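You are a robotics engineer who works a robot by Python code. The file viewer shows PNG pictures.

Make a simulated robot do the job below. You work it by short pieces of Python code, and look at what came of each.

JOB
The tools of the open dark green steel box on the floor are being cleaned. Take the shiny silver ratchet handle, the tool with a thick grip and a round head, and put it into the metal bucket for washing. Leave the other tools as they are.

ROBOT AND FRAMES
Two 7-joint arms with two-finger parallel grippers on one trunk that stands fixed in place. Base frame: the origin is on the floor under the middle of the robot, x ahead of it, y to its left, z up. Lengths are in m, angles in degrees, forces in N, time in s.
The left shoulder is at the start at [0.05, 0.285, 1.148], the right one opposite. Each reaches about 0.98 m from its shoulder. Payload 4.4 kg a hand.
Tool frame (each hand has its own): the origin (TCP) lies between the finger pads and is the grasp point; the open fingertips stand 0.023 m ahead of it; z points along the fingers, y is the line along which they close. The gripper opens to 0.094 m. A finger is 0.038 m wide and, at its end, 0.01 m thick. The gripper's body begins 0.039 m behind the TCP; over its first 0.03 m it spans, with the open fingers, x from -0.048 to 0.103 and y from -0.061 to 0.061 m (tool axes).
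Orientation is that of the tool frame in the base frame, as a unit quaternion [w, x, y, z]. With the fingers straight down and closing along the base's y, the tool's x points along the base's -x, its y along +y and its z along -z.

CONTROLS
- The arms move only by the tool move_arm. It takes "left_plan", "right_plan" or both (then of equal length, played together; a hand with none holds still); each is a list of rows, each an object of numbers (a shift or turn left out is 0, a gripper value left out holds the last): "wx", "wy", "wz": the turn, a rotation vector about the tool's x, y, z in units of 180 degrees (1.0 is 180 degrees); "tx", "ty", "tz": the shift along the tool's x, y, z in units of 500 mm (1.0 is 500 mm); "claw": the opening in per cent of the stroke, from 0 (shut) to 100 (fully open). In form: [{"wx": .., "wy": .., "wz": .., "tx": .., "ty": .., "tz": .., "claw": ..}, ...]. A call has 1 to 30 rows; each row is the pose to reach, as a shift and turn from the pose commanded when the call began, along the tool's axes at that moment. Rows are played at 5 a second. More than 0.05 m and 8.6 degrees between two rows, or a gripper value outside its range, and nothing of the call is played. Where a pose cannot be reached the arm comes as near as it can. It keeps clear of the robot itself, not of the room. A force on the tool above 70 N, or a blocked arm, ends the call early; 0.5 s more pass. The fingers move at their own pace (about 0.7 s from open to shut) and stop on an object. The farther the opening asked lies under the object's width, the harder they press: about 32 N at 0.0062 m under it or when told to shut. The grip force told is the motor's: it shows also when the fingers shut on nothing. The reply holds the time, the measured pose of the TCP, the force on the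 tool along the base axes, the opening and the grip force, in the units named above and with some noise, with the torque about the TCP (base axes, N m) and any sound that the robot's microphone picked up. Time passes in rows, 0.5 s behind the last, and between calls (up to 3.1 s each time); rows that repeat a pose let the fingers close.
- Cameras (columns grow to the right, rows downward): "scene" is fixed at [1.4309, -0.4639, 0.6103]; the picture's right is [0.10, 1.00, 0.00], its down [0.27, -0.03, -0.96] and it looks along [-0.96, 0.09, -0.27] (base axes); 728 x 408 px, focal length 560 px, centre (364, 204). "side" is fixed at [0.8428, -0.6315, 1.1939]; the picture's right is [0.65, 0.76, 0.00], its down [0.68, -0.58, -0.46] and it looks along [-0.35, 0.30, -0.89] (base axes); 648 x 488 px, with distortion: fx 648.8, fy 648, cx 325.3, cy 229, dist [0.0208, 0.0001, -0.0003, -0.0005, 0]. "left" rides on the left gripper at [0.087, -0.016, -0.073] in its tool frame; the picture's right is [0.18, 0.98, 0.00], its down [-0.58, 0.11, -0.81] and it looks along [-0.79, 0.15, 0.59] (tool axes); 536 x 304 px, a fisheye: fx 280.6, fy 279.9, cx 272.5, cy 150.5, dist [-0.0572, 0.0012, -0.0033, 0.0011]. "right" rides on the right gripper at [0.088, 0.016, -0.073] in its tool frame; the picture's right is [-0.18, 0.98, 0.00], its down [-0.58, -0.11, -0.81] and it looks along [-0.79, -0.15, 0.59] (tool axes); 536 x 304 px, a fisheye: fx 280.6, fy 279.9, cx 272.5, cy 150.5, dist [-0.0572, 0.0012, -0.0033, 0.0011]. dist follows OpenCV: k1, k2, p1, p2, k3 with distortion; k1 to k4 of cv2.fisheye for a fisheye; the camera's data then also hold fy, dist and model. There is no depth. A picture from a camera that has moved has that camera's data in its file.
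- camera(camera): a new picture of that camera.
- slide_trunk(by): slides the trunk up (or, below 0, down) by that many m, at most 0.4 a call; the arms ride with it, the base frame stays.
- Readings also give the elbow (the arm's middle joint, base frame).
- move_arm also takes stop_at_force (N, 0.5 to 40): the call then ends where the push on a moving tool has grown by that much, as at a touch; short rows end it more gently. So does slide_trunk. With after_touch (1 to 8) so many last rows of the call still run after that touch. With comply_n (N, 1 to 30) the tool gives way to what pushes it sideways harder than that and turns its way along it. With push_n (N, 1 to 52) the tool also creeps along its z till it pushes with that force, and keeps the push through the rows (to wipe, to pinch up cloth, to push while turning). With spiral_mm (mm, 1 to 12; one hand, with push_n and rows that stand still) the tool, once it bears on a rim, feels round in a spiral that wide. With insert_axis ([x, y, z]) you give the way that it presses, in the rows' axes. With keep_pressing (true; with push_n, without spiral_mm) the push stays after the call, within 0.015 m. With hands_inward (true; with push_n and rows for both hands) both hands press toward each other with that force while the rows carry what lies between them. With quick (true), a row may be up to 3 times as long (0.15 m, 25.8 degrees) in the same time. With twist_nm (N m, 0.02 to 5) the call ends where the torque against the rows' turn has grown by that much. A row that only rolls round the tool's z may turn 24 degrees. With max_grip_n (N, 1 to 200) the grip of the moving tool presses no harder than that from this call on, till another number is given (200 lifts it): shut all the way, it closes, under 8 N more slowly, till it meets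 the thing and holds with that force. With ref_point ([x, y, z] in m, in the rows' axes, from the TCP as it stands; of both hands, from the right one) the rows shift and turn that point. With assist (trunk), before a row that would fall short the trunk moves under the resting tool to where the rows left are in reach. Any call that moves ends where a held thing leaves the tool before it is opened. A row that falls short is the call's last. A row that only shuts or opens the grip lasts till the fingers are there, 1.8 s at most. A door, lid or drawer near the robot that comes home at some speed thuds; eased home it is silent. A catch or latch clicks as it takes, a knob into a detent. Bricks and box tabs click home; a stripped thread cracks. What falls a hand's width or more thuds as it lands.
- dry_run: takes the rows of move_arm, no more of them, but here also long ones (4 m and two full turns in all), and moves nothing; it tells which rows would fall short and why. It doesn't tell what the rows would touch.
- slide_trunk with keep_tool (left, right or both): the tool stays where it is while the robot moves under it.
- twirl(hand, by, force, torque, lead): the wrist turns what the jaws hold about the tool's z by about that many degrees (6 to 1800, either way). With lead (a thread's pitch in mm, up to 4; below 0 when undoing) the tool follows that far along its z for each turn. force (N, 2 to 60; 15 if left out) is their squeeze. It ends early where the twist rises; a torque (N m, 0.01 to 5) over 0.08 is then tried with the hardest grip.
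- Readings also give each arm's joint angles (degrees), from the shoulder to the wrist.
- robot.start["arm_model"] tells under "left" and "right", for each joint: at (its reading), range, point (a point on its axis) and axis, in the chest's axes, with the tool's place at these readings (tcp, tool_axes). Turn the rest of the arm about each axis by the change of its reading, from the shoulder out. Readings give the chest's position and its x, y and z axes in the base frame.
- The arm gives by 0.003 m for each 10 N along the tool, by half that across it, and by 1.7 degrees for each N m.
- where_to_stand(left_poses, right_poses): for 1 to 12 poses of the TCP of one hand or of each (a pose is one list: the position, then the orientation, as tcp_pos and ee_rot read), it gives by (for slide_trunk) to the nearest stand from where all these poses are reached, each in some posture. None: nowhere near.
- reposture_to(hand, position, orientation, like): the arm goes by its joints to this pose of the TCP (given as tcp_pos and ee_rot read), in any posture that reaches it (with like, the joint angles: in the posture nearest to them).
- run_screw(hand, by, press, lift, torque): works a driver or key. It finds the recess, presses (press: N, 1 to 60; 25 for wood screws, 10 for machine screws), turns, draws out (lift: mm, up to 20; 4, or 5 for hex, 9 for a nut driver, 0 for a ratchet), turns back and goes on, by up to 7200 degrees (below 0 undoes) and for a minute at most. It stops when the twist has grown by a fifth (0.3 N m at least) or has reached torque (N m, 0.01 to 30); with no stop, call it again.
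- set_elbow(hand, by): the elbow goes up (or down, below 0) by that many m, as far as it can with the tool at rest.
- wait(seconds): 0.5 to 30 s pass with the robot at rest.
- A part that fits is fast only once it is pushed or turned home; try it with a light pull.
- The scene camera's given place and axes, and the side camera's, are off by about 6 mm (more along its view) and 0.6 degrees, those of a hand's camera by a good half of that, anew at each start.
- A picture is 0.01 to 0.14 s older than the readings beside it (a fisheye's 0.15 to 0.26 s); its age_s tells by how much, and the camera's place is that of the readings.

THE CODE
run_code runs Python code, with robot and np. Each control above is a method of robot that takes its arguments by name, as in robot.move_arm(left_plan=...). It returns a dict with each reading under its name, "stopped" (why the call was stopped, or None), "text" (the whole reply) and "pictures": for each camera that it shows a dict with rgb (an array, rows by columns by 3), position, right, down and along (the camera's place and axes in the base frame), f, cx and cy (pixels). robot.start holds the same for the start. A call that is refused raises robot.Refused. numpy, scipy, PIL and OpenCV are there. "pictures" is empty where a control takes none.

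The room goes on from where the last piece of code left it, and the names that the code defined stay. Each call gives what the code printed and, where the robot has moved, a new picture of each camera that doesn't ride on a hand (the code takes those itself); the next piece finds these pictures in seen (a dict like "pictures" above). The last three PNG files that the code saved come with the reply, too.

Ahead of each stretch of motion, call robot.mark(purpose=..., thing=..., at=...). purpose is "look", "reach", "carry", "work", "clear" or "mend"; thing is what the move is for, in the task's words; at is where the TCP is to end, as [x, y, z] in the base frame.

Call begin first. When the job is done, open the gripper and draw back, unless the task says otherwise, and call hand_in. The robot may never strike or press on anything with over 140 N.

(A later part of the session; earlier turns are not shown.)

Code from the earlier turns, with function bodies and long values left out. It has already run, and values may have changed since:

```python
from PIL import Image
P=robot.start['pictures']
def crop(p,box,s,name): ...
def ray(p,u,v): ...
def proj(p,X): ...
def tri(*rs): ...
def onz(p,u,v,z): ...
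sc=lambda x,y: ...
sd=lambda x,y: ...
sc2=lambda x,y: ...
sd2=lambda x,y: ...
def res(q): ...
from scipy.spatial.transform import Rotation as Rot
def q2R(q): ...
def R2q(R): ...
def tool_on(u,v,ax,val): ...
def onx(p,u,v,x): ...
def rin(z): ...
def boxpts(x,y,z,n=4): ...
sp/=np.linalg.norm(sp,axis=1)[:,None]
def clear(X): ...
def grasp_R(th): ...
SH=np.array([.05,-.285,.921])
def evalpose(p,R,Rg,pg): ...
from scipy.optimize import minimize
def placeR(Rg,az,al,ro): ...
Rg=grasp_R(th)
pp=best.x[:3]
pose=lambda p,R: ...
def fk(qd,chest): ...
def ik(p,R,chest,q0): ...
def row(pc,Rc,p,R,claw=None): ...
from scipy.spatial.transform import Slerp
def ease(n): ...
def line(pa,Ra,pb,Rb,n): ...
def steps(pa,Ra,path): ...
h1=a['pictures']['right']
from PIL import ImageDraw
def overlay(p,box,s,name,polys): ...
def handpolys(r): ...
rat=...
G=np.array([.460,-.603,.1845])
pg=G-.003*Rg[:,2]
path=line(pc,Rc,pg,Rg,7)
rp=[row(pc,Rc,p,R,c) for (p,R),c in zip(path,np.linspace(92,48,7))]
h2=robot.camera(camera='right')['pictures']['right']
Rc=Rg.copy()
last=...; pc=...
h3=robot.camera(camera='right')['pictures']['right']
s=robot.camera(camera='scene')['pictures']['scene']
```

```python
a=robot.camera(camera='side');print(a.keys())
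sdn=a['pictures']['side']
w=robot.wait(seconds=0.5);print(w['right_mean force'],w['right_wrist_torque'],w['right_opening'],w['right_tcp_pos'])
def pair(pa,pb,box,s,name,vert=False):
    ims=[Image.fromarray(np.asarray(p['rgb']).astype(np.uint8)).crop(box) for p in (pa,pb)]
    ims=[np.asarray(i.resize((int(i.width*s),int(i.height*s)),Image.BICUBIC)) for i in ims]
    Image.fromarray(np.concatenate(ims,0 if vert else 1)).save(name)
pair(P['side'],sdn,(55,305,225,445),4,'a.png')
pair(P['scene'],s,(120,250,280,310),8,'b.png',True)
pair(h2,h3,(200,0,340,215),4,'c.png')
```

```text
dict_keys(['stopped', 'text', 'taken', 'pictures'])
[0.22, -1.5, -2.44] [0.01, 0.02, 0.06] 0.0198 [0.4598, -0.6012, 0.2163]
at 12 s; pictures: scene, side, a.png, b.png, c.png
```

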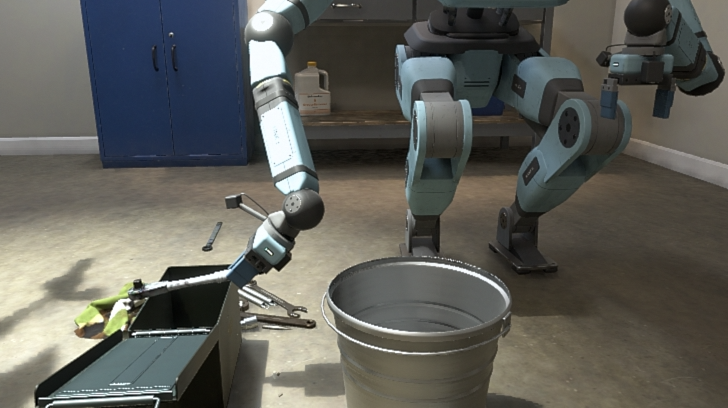

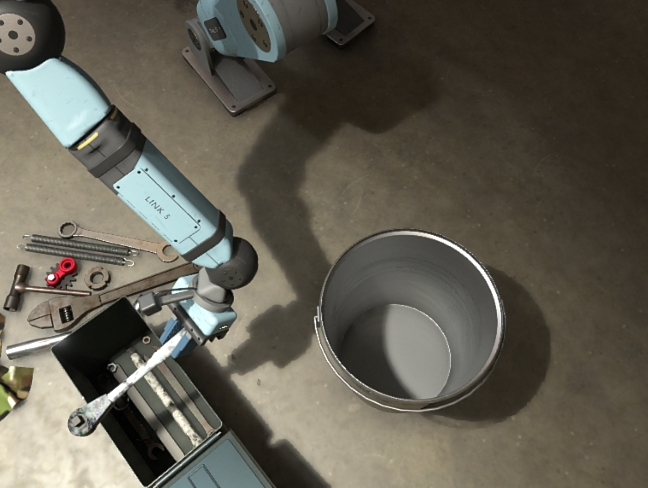

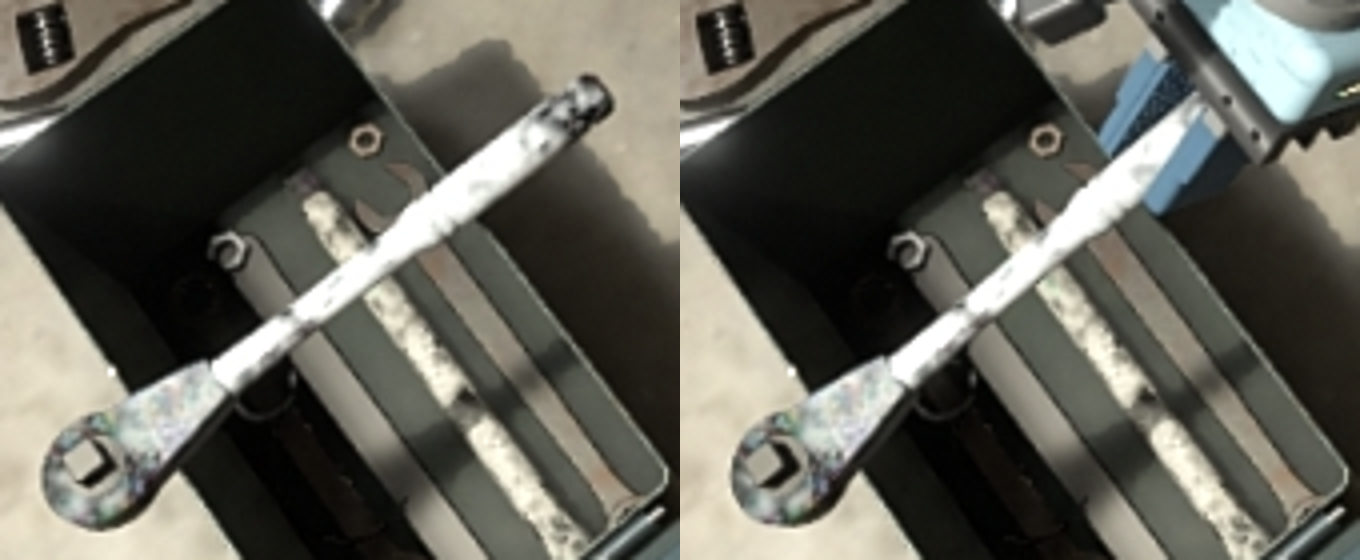

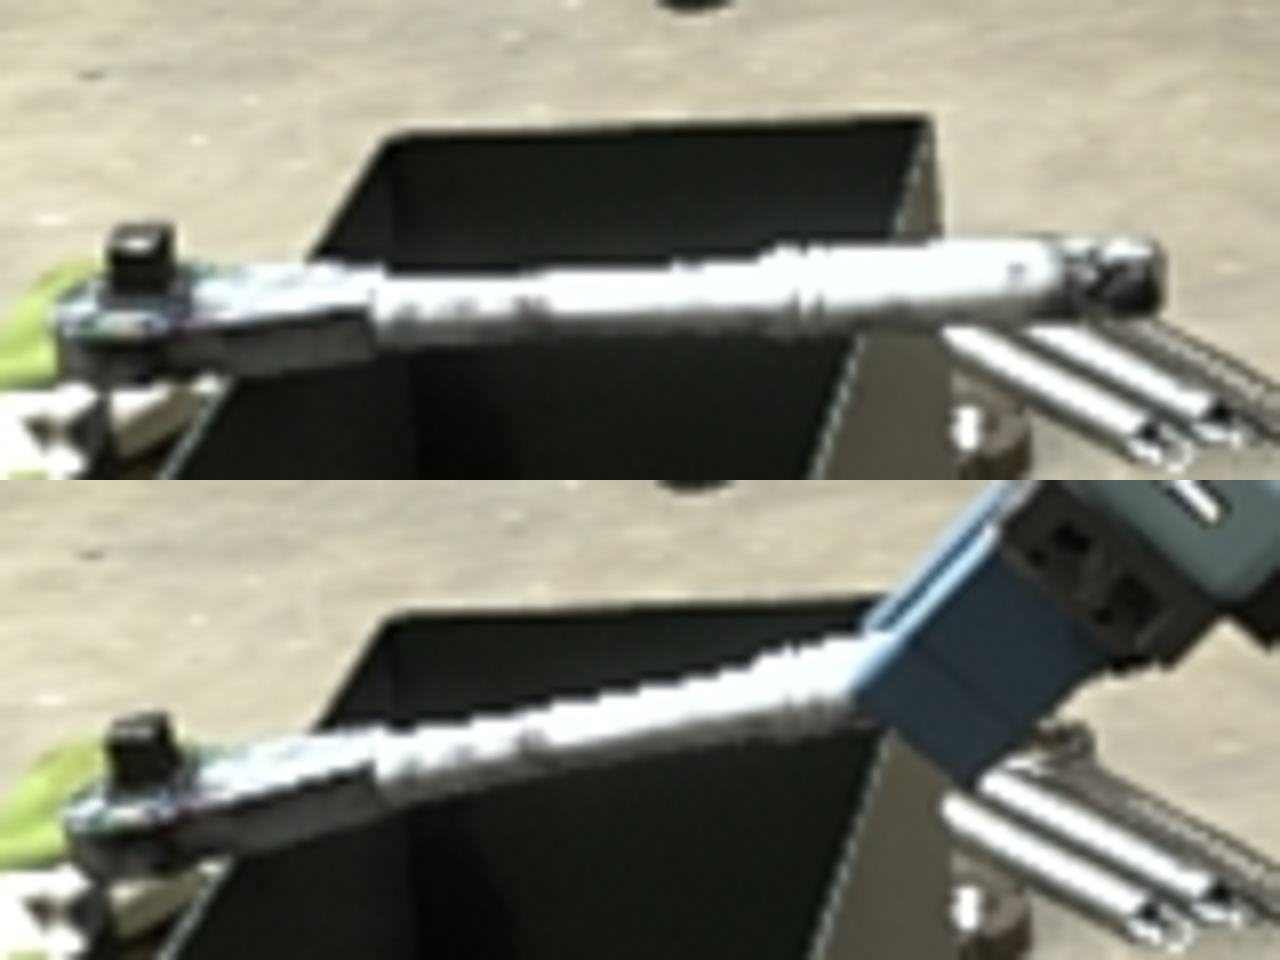

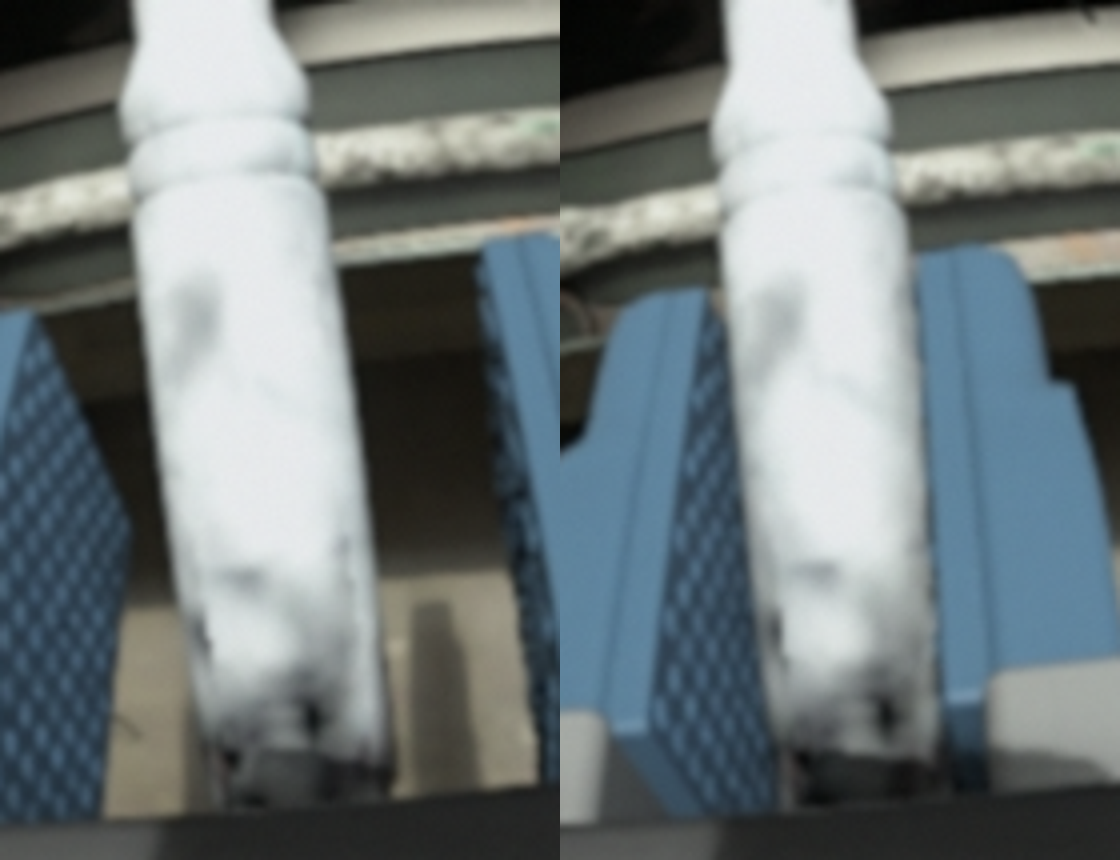

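```python
PV=np.array([-.017,0,-.014])   # pivot in tool frame
BC=np.array([.670,-.311])
HP=np.vstack([boxpts((-.027,.027),(-.053,.053),(-.092,-.039),5),boxpts((-.048,-.022),(-.018,.018),(-.085,-.043)),sp*.021+[.098,.018,-.080],np.linspace([.09,.016,-.08],[.03,.005,-.095],8),boxpts((-.02,.02),(-.037,.037),(-.04,.023)),sp*.04+[0,0,-.162]])
def frame(az,ro): return (Rot.from_euler('z',az,degrees=True)*Rot.from_euler('y',ro,degrees=True)).as_matrix()
def config(hc,az,ro,gam,beta):
    # hc: head centre; gam: ratchet lean in the pad plane; beta: hand lean to the camera side
    Fm=frame(az,ro);g=np.radians(gam);up=Fm@[0,np.sin(g),np.cos(g)]
    pv=hc+.21*up;R=Fm@grasp_R(-beta);p=pv-R@PV;tl=hc+.229*up
    return p,R,tl,up
def evalc(v):
    hc=np.array([v[0],v[1],.030]);az,ro1,ro2,b1,gam,b2=v[2:]*100
    o={}
    for k,(ro,g,b) in dict(a=(ro1,0,b1),m=((ro1+ro2)/2,gam/2,(b1+b2)/2),b=(ro2,gam,b2)).items():
        p,R,tl,up=config(hc,az,ro,g,b)
        o['hand'+k]=clear(HP@R.T+p).min();o['reach'+k]=np.linalg.norm(p-.162*R[:,2]-SH)
    o['gap']=rin(tl[2])-np.linalg.norm(tl[:2]-BC)-.01
    a=tl[:2]-BC;b=up[:2];o['skew']=np.degrees(np.arccos(a@b/np.linalg.norm(a)/np.linalg.norm(b)));o['lean']=np.degrees(np.arccos(up[2]))
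    o['th1']=90-b1;o['th2']=90-gam-b2
    return o
def cost2(v):
    o=evalc(v)
    pen=sum(max(0,.012-o['hand'+k])+max(0,o['reach'+k]-.805) for k in 'amb')+max(0,.005-o['gap'])+.001*(max(0,o['th1']-76)+max(0,40-o['th2']))
    return o['gap']+.001*o['skew']-.002*min(o['lean'],28)+30*pen
for az0 in (-.2,0,.3,.6):
    x=np.array([.65,-.27,az0,-.08,-.08,.15,.16,.25])
    for k in range(4):
        b=minimize(cost2,x,method='Nelder-Mead',options=dict(maxfev=1500,initial_simplex=np.vstack([x,x+np.diag([.01,.01,.1,.03,.03,.03,.03,.05])])));x=b.x
    print(round(b.fun,4),x,{k:round(float(v),3) for k,v in evalc(x).items()})
C=np.array([.460,-.770,.174])
def arcpose(al,s,th):
    a=np.radians(al);pv=C+s*np.array([0,np.cos(a),np.sin(a)])+.0105*np.array([0,-np.sin(a),np.cos(a)])
    R=grasp_R(th-al);return pv-R@PV,R
pv0=pc+Rc@PV-C;s0=np.sqrt(pv0[1]**2+pv0[2]**2-.0105**2);al0=np.degrees(np.arctan2(pv0[2],pv0[1])-np.arctan2(.0105,s0));print(s0,al0)
arc=[arcpose(al0+(83-al0)*t,s0+(.2-s0)*t,45+al0+(69-45-al0)*t) for t in ease(18)]
print(steps(pc,Rc,arc),arc[-1][0])
print(robot.dry_run(right_plan=[row(pc,Rc,p,R) for p,R in arc])['text'])
```

```text
0.0085 [ 0.6714 -0.2746 -0.0636 -0.0361 -0.057   0.14    0.1251  0.1473] {'handa': 0.012, 'reacha': 0.805, 'handm': 0.029, 'reachm': 0.803, 'handb': 0.012, 'reachb': 0.803, 'gap': 0.028, 'skew': 7.965, 'lean': 13.726, 'th1': 76.0, 'th2': 62.76}
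0.0009 [ 0.6591 -0.2729  0.1597 -0.0544 -0.0308  0.1437  0.1356  0.1239] {'handa': 0.012, 'reacha': 0.805, 'handm': 0.03, 'reachm': 0.803, 'handb': 0.012, 'reachb': 0.805, 'gap': 0.023, 'skew': 5.263, 'lean': 13.895, 'th1': 75.627, 'th2': 64.053}
0.4987 [ 0.6456 -0.2732  0.1819 -0.0357 -0.0591  0.1512  0.156   0.2694] {'handa': 0.013, 'reacha': 0.805, 'handm': 0.014, 'reachm': 0.803, 'handb': -0.005, 'reachb': 0.805, 'gap': 0.007, 'skew': 2.28, 'lean': 16.655, 'th1': 74.876, 'th2': 47.458}
-0.0057 [ 0.6385 -0.2767  0.4273 -0.0809  0.0003  0.1444  0.1285  0.1144] {'handa': 0.012, 'reacha': 0.805, 'handm': 0.026, 'reachm': 0.801, 'handb': 0.012, 'reachb': 0.802, 'gap': 0.02, 'skew': 0.003, 'lean': 12.848, 'th1': 75.557, 'th2': 65.71}
0.19500488354693693 8.887145606629144
[np.float64(0.019529618712149956), np.float64(4.896433470507545)] [ 0.46   -0.7692  0.3561]
every row is in reach
at 12 s; pictures: scene, side
```

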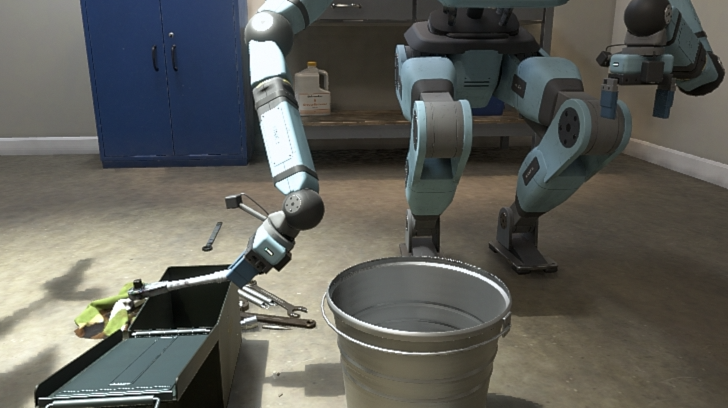

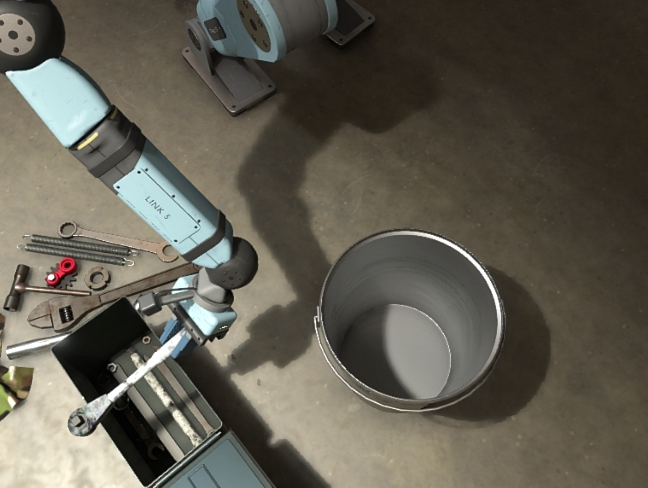

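```python
robot.mark(purpose='carry',thing='silver ratchet handle',at=[float(a) for a in arc[-1][0]])
last=robot.move_arm(right_plan=[row(pc,Rc,p,R) for p,R in arc])
def rt(r): print('\n'.join(l for l in r['text'].split('\n') if not l.startswith(('left_','chest'))))
rt(last);pc,Rc=arc[-1]
h4=robot.camera(camera='right')['pictures']['right'];crop(h4,(0,0,536,304),2,'a.png')
s=robot.camera(camera='scene')['pictures']['scene'];crop(s,(40,100,300,340),4,'b.png')
```

```text
clock: 16.7
right_tcp_pos: [0.46, -0.769, 0.3545]
right_ee_rot: [0.085, -0.701, 0.703, 0.084]
right_wrist_force: [-0.3, -1.4, -5.4]
right_wrist_torque: [0.05, -0.02, 0.0]
right_opening: 0.0198
right_grasp_force: 32.2
right_joint angles: [28.0, 60.0, -51.8, 42.6, 99.1, -64.4, -122.8]
right_elbow: [0.1654, -0.6411, 0.7295]
right joints allow a turn about the tool's z of: [290.0, -50.0]
trunk travel left (down, up): [-0.001, 0.563]
at 17 s; pictures: scene, side, a.png, b.png
```

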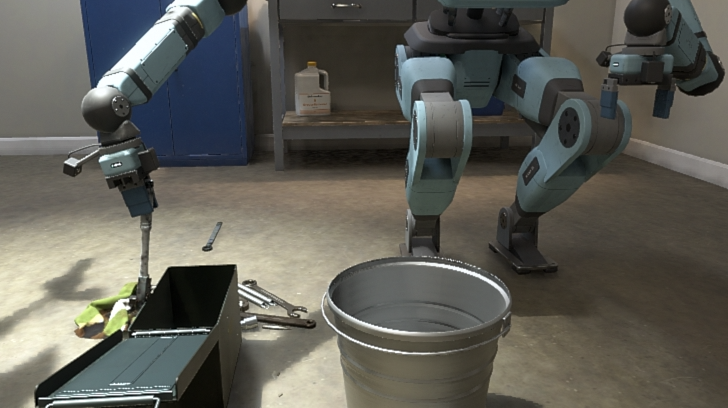

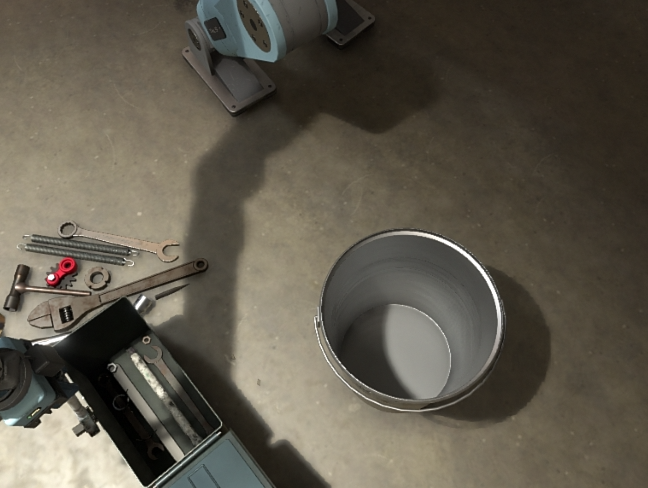

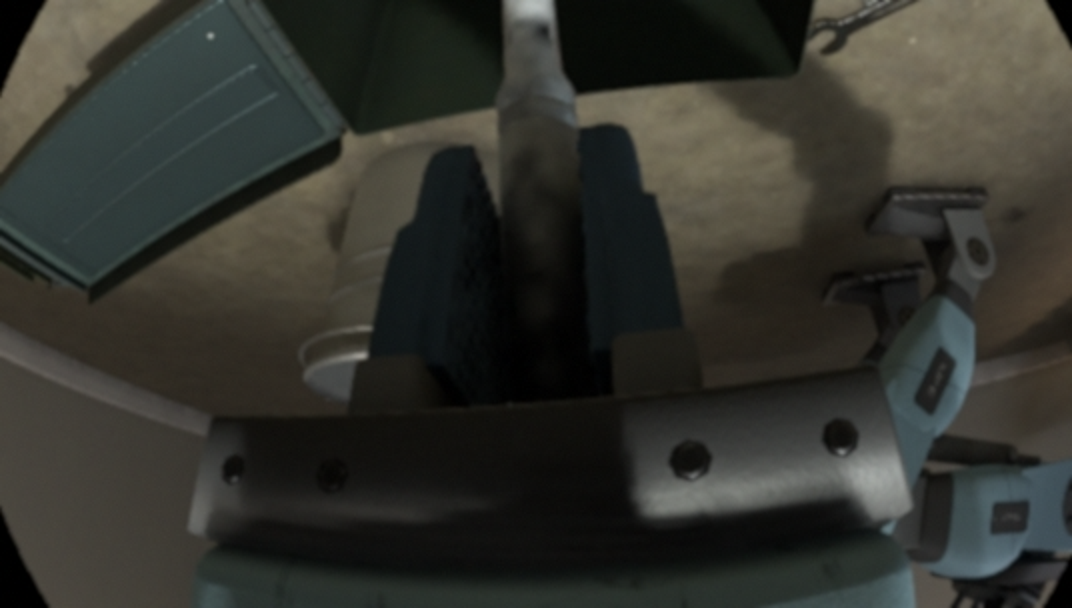

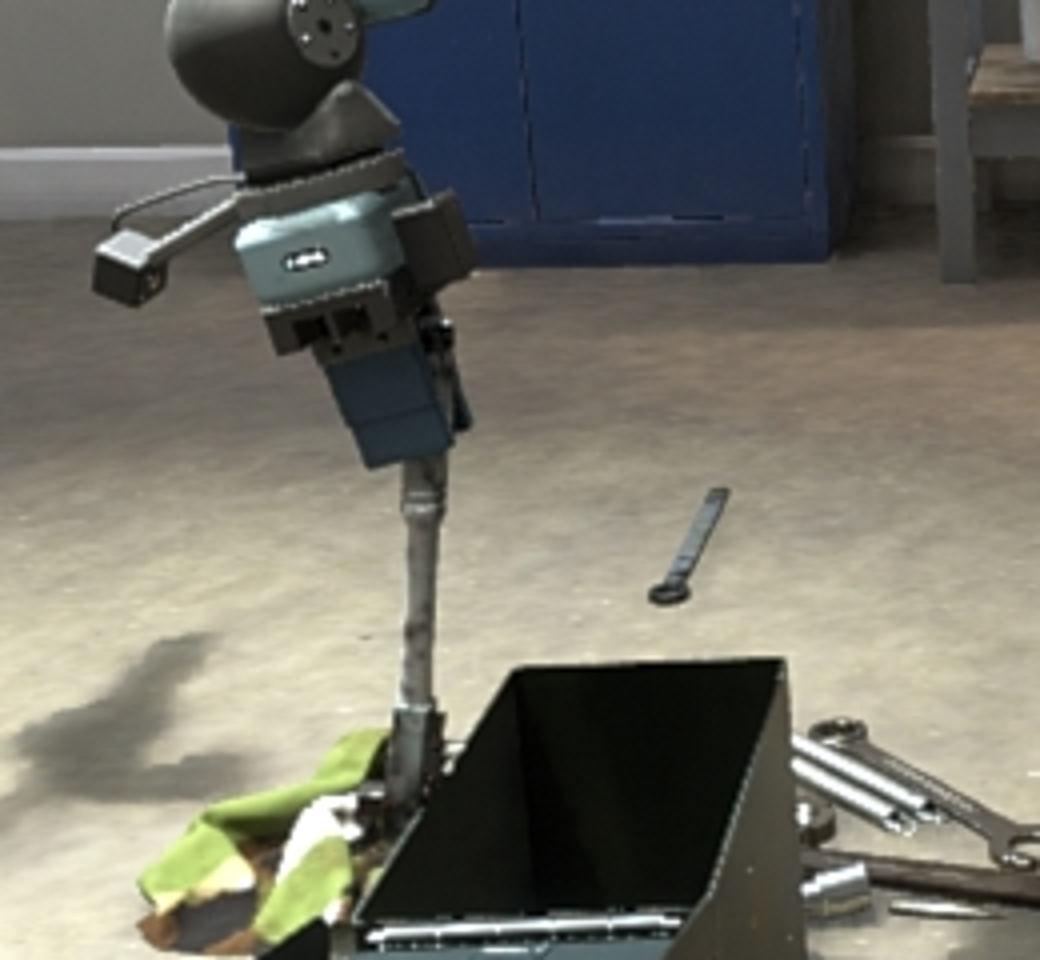

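```python
x=np.array([.647,-.275,.30,-.07,-.015,.145,.13,.12]);print({k:round(float(v),3) for k,v in evalc(x).items()})
hc=np.array([x[0],x[1],.03]);pA,RA,_,upA=config(hc,30,-7,0,14.5);print(pA,upA)
pE=pA+[0,0,.10]
from scipy.interpolate import BSpline
ctrl=np.array([pc,pc+[0,-.018,.06],[.46,-.78,.50],[.535,-.55,.55],[pA[0],pA[1]-.005,.56],[pA[0],pA[1],.44],pE])
k=3;kn=np.r_[[0]*k,np.linspace(0,1,len(ctrl)-k+1),[1]*k]
cur=BSpline(kn,ctrl,k)(np.linspace(0,1,600));L=np.r_[0,np.cumsum(np.linalg.norm(np.diff(cur,axis=0),axis=1))];print(L[-1])
sl=Slerp([0,1],Rot.from_matrix([Rc,RA]))
path=[]
for t in ease(30):
    p=np.array([np.interp(t*L[-1],L,cur[:,i]) for i in range(3)]);u=np.clip((t-.08)/.8,0,1);u=u*u*(3-2*u)
    path.append((p,sl(u).as_matrix()))
print(steps(pc,Rc,path))
cl=[]
for p,R in path:
    g=np.array([0,0,-1.]);g-=R[:,1]*(g@R[:,1]);g/=np.linalg.norm(g);h=p+R@PV+.21*g
    cl.append(clear(h[None])[0]-.025);print(h,round(cl[-1],3))
rp=[row(pc,Rc,p,R) for p,R in path]
d=robot.dry_run(right_plan=rp)['text'];print(d)
if d.startswith('every') and min(cl)>.025:
    robot.mark(purpose='carry',thing='silver ratchet handle into the metal bucket',at=[float(a) for a in pA])
    last=robot.move_arm(right_plan=rp);rt(last);pc,Rc=path[-1]
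    h5=robot.camera(camera='right')['pictures']['right']
    hl=robot.camera(camera='left')['pictures']['left']
    a_=np.linspace(0,2*np.pi,80)
    circ=lambda r,z:np.stack([BC[0]+r*np.cos(a_),BC[1]+r*np.sin(a_),0*a_+z],1)
    def vis(p,X): return X[(X-p['position'])@p['along']>.02]
    overlay(h5,(0,0,536,304),2,'a.png',[(vis(h5,np.roll(circ(.135,.258),20,0)),'lime')])
    overlay(hl,(0,0,536,304),2,'b.png',[(circ(.135,.258),'lime')])
```

```text
{'handa': 0.011, 'reacha': 0.803, 'handm': 0.027, 'reachm': 0.801, 'handb': 0.012, 'reachb': 0.803, 'gap': 0.023, 'skew': 1.759, 'lean': 13.085, 'th1': 75.5, 'th2': 65.0}
[ 0.6332 -0.2979  0.2208] [-0.1055 -0.0609  0.9925]
0.8059232421109626
[np.float64(0.04023461038161037), np.float64(2.8810249822426903)]
[ 0.46   -0.7568  0.1663] 0.329
[ 0.46   -0.7589  0.1737] 0.33
[ 0.46   -0.7618  0.1856] 0.332
[ 0.4601 -0.7648  0.2019] 0.333
[ 0.4606 -0.7664  0.2224] 0.332
[ 0.462  -0.7639  0.2463] 0.327
[ 0.4656 -0.7535  0.2712] 0.321
[ 0.4722 -0.7335  0.2927] 0.301
[ 0.4812 -0.7065  0.3092] 0.275
[ 0.4921 -0.6755  0.3217] 0.246
[ 0.5042 -0.6419  0.3317] 0.214
[ 0.5174 -0.6063  0.3397] 0.181
[ 0.5315 -0.5693  0.3462] 0.148
[ 0.5462 -0.5313  0.3516] 0.118
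[ 0.5615 -0.4929  0.3558] 0.093
[ 0.5769 -0.4542  0.3585] 0.077
[ 0.5923 -0.4158  0.3589] 0.073
[ 0.6074 -0.3782  0.3559] 0.077
[ 0.6216 -0.3426  0.3474] 0.086
[ 0.6336 -0.3119  0.3298] 0.09
[ 0.6412 -0.292   0.302 ] 0.077
[ 0.6446 -0.2824  0.2709] 0.065
[ 0.6461 -0.2781  0.2411] 0.061
[ 0.6467 -0.2763  0.2138] 0.057
[ 0.6469 -0.2755  0.1897] 0.054
[ 0.647  -0.2752  0.1692] 0.051
[ 0.647  -0.275   0.1526] 0.05
[ 0.647  -0.275   0.1403] 0.048
[ 0.647  -0.275   0.1326] 0.048
[ 0.647 -0.275  0.13 ] 0.047
every row is in reach
clock: 22.9
right_tcp_pos: [0.6322, -0.2975, 0.319]
right_ee_rot: [-0.119, 0.861, -0.489, -0.079]
right_wrist_force: [0.6, 1.0, -5.3]
right_wrist_torque: [-0.06, 0.07, 0.02]
right_opening: 0.0198
right_grasp_force: 31.5
right_joint angles: [39.7, 29.6, -61.4, 57.3, 70.9, -62.7, -104.1]
right_elbow: [0.2951, -0.4781, 0.6404]
right joints allow a turn about the tool's z of: [290.0, -70.0]
trunk travel left (down, up): [-0.001, 0.563]
at 23 s; pictures: scene, side, a.png, b.png
```

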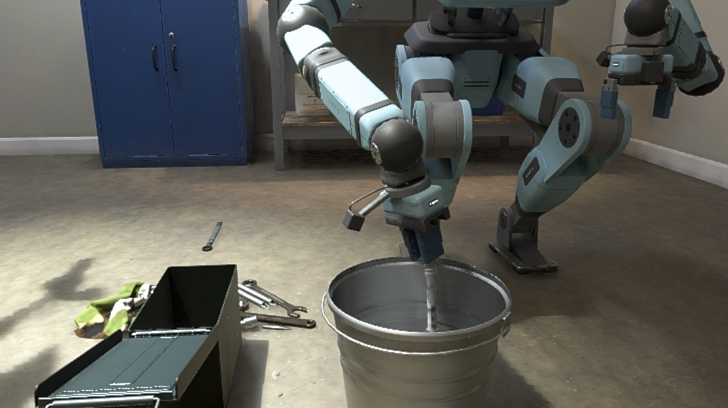

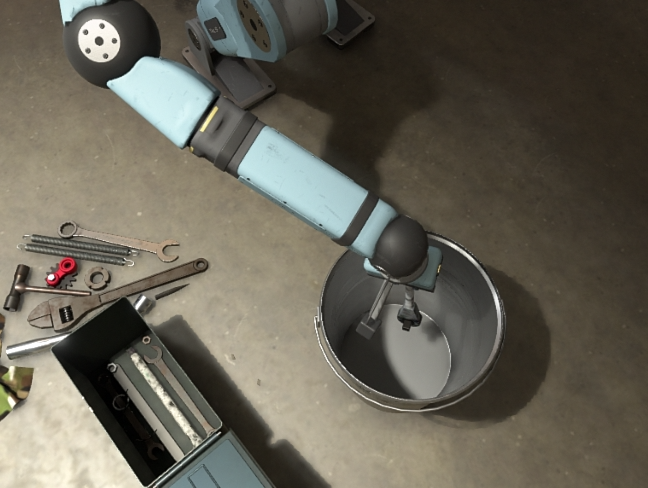

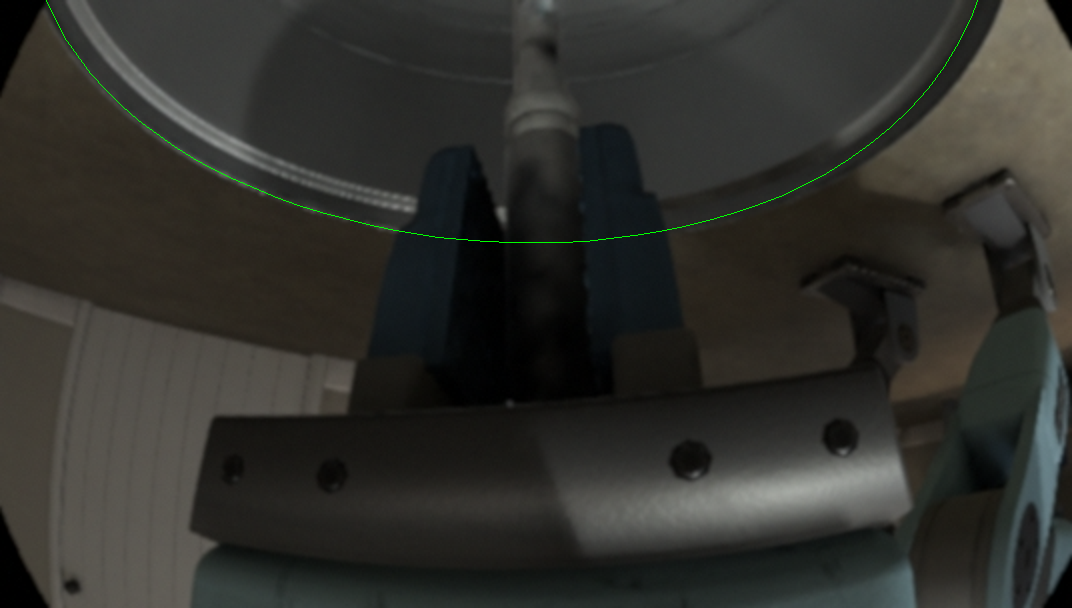

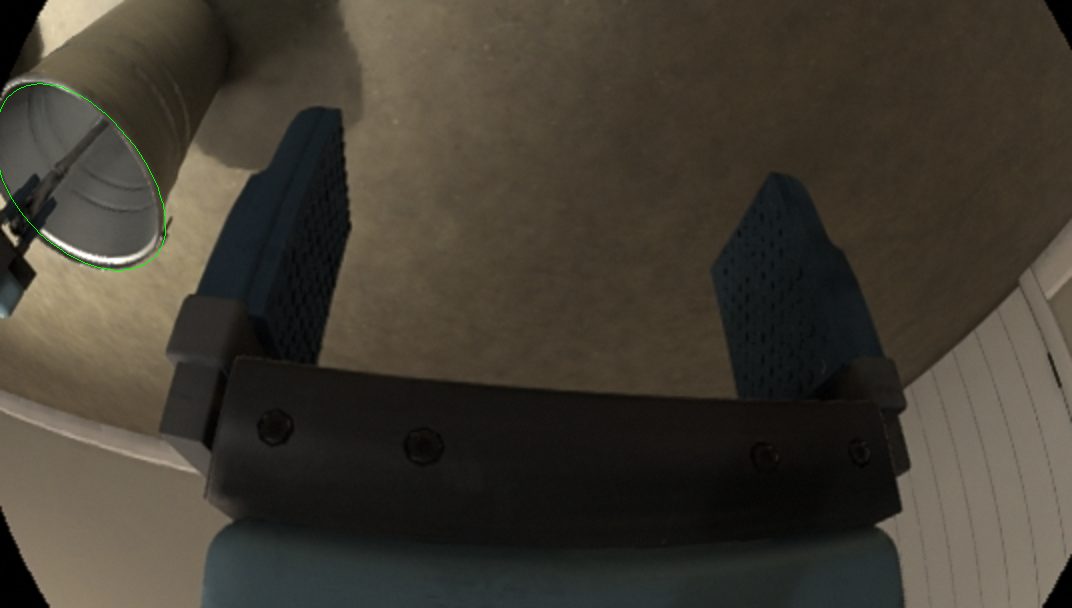

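```python
for a in [(80,0),(150,85),(260,152),(410,198),(700,195),(835,135),(930,50)]:
    X=onz(h5,a[0]/2-.5,a[1]/2-.5,.254);print(X,np.linalg.norm(X[:2]-BC))
pm=np.array(last['right_tcp_pos']);Rm=q2R(last['right_ee_rot']);pv=pm+Rm@PV
hcm=pv-.21*upA;e1=Rm[:,1];a_=np.linspace(0,2*np.pi,30)
model=[([pv+.019*upA,pv-.233*upA],'lime'),(hcm+.023*(np.outer(np.cos(a_),e1)+np.outer(np.sin(a_),upA)),'lime')]
sdn=robot.camera(camera='side')['pictures']['side'];scn=robot.camera(camera='scene')['pictures']['scene']
overlay(sdn,(310,210,510,420),5,'a.png',model+handpolys(last))
overlay(scn,(315,150,525,370),4.5,'b.png',model+handpolys(last))
print(robot.dry_run(right_plan=[row(pc,Rc,pA+[0,0,z],RA) for z in (.05,.02,0,-.005,-.01,-.015,-.02)])['text'])
```

```text
[ 0.7913 -0.2933  0.254 ] 0.12255160526980656
[ 0.7696 -0.2488  0.254 ] 0.11745009107802644
[ 0.7259 -0.2138  0.254 ] 0.11214858563214006
[ 0.6622 -0.2001  0.254 ] 0.1111919116620513
[ 0.5622 -0.2532  0.254 ] 0.12232307532874132
[ 0.5443 -0.3092  0.254 ] 0.12571644697473353
[ 0.548  -0.3576  0.254 ] 0.1305619212654879
every row is in reach
at 23 s; pictures: scene, side, a.png, b.png
```

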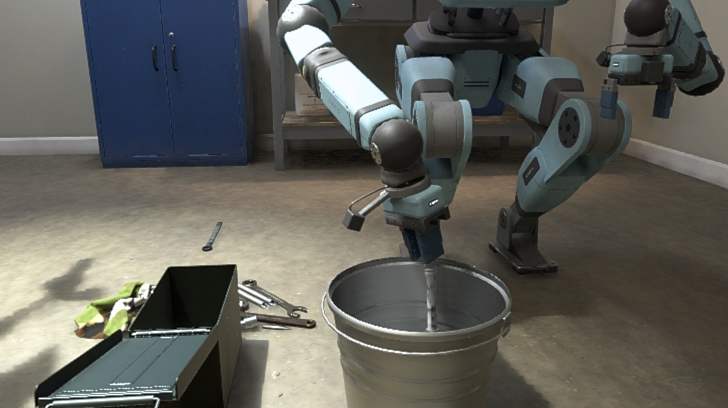

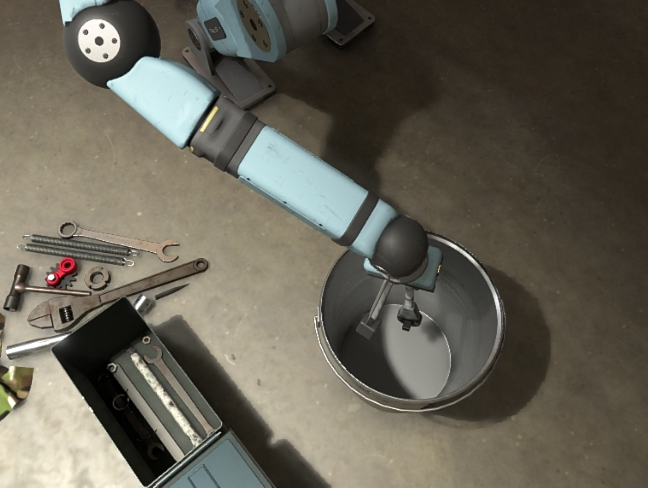

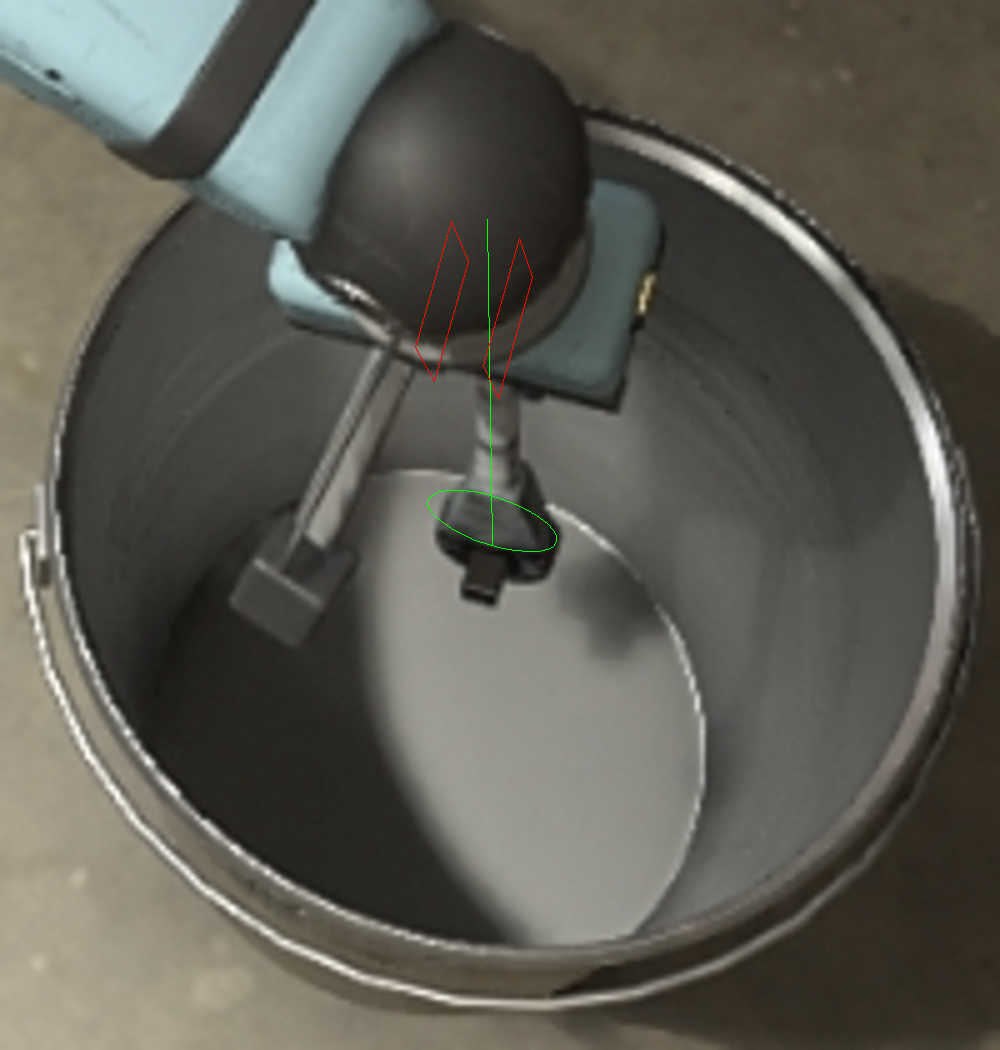

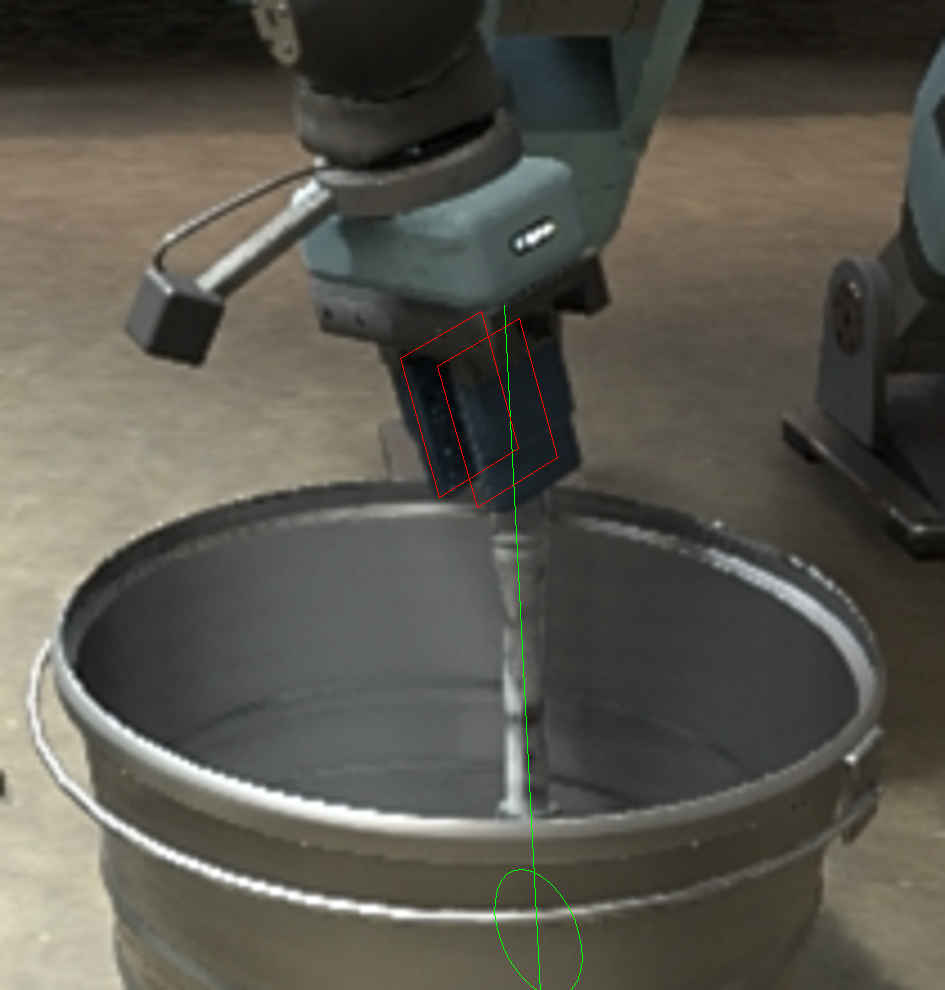

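```python
tdir=frame(30,0)@[0,1,0]
pA2=pA+.004*tdir
robot.mark(purpose='carry',thing='silver ratchet handle into the metal bucket',at=[float(a) for a in pA2])
p1=pA2+[0,0,.028]
last=robot.move_arm(right_plan=[row(pc,Rc,p,R) for p,R in line(pc,Rc,p1,RA,6)]);pc=p1;Rc=RA;rt(last)
if not last['stopped'] and last['right_wrist_force'][2]<-3:
    last=robot.move_arm(right_plan=[row(pc,Rc,pc-[0,0,z],RA) for z in np.arange(1,12)*.004],stop_at_force=3.0);rt(last)
sdn=robot.camera(camera='side')['pictures']['side'];scn=robot.camera(camera='scene')['pictures']['scene']
crop(sdn,(310,210,510,420),4,'a.png');crop(scn,(315,150,525,370),4,'b.png')
h6=robot.camera(camera='right')['pictures']['right'];crop(h6,(0,0,536,304),2,'c.png')
```

```text
clock: 24.6
right_tcp_pos: [0.6303, -0.2957, 0.2493]
right_ee_rot: [-0.118, 0.861, -0.489, -0.078]
right_wrist_force: [-0.2, -0.6, -4.9]
right_wrist_torque: [-0.09, 0.02, 0.0]
right_opening: 0.0198
right_grasp_force: 32.1
right_joint angles: [39.2, 21.9, -61.8, 41.1, 72.9, -56.8, -113.5]
right_elbow: [0.3079, -0.4278, 0.6199]
right joints allow a turn about the tool's z of: [290.0, -60.0]
trunk travel left (down, up): [-0.001, 0.563]
clock: 27.0
right_tcp_pos: [0.6302, -0.2952, 0.2177]
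right_ee_rot: [-0.115, 0.861, -0.489, -0.08]
right_wrist_force: [-0.8, -0.3, -5.6]
right_wrist_torque: [-0.09, 0.03, -0.02]
right_opening: 0.0198
right_grasp_force: 31.9
right_joint angles: [39.7, 16.6, -60.3, 29.8, 74.2, -54.4, -120.6]
right_elbow: [0.316, -0.3875, 0.6128]
right joints allow a turn about the tool's z of: [290.0, -50.0]
trunk travel left (down, up): [-0.001, 0.563]
stopped in row 10 (right hand): the force on the tool changed by as much as was asked; the commanded pose now lies on the row's line, as far along as the tool got
at 27 s; pictures: scene, side, a.png, b.png, c.png
```

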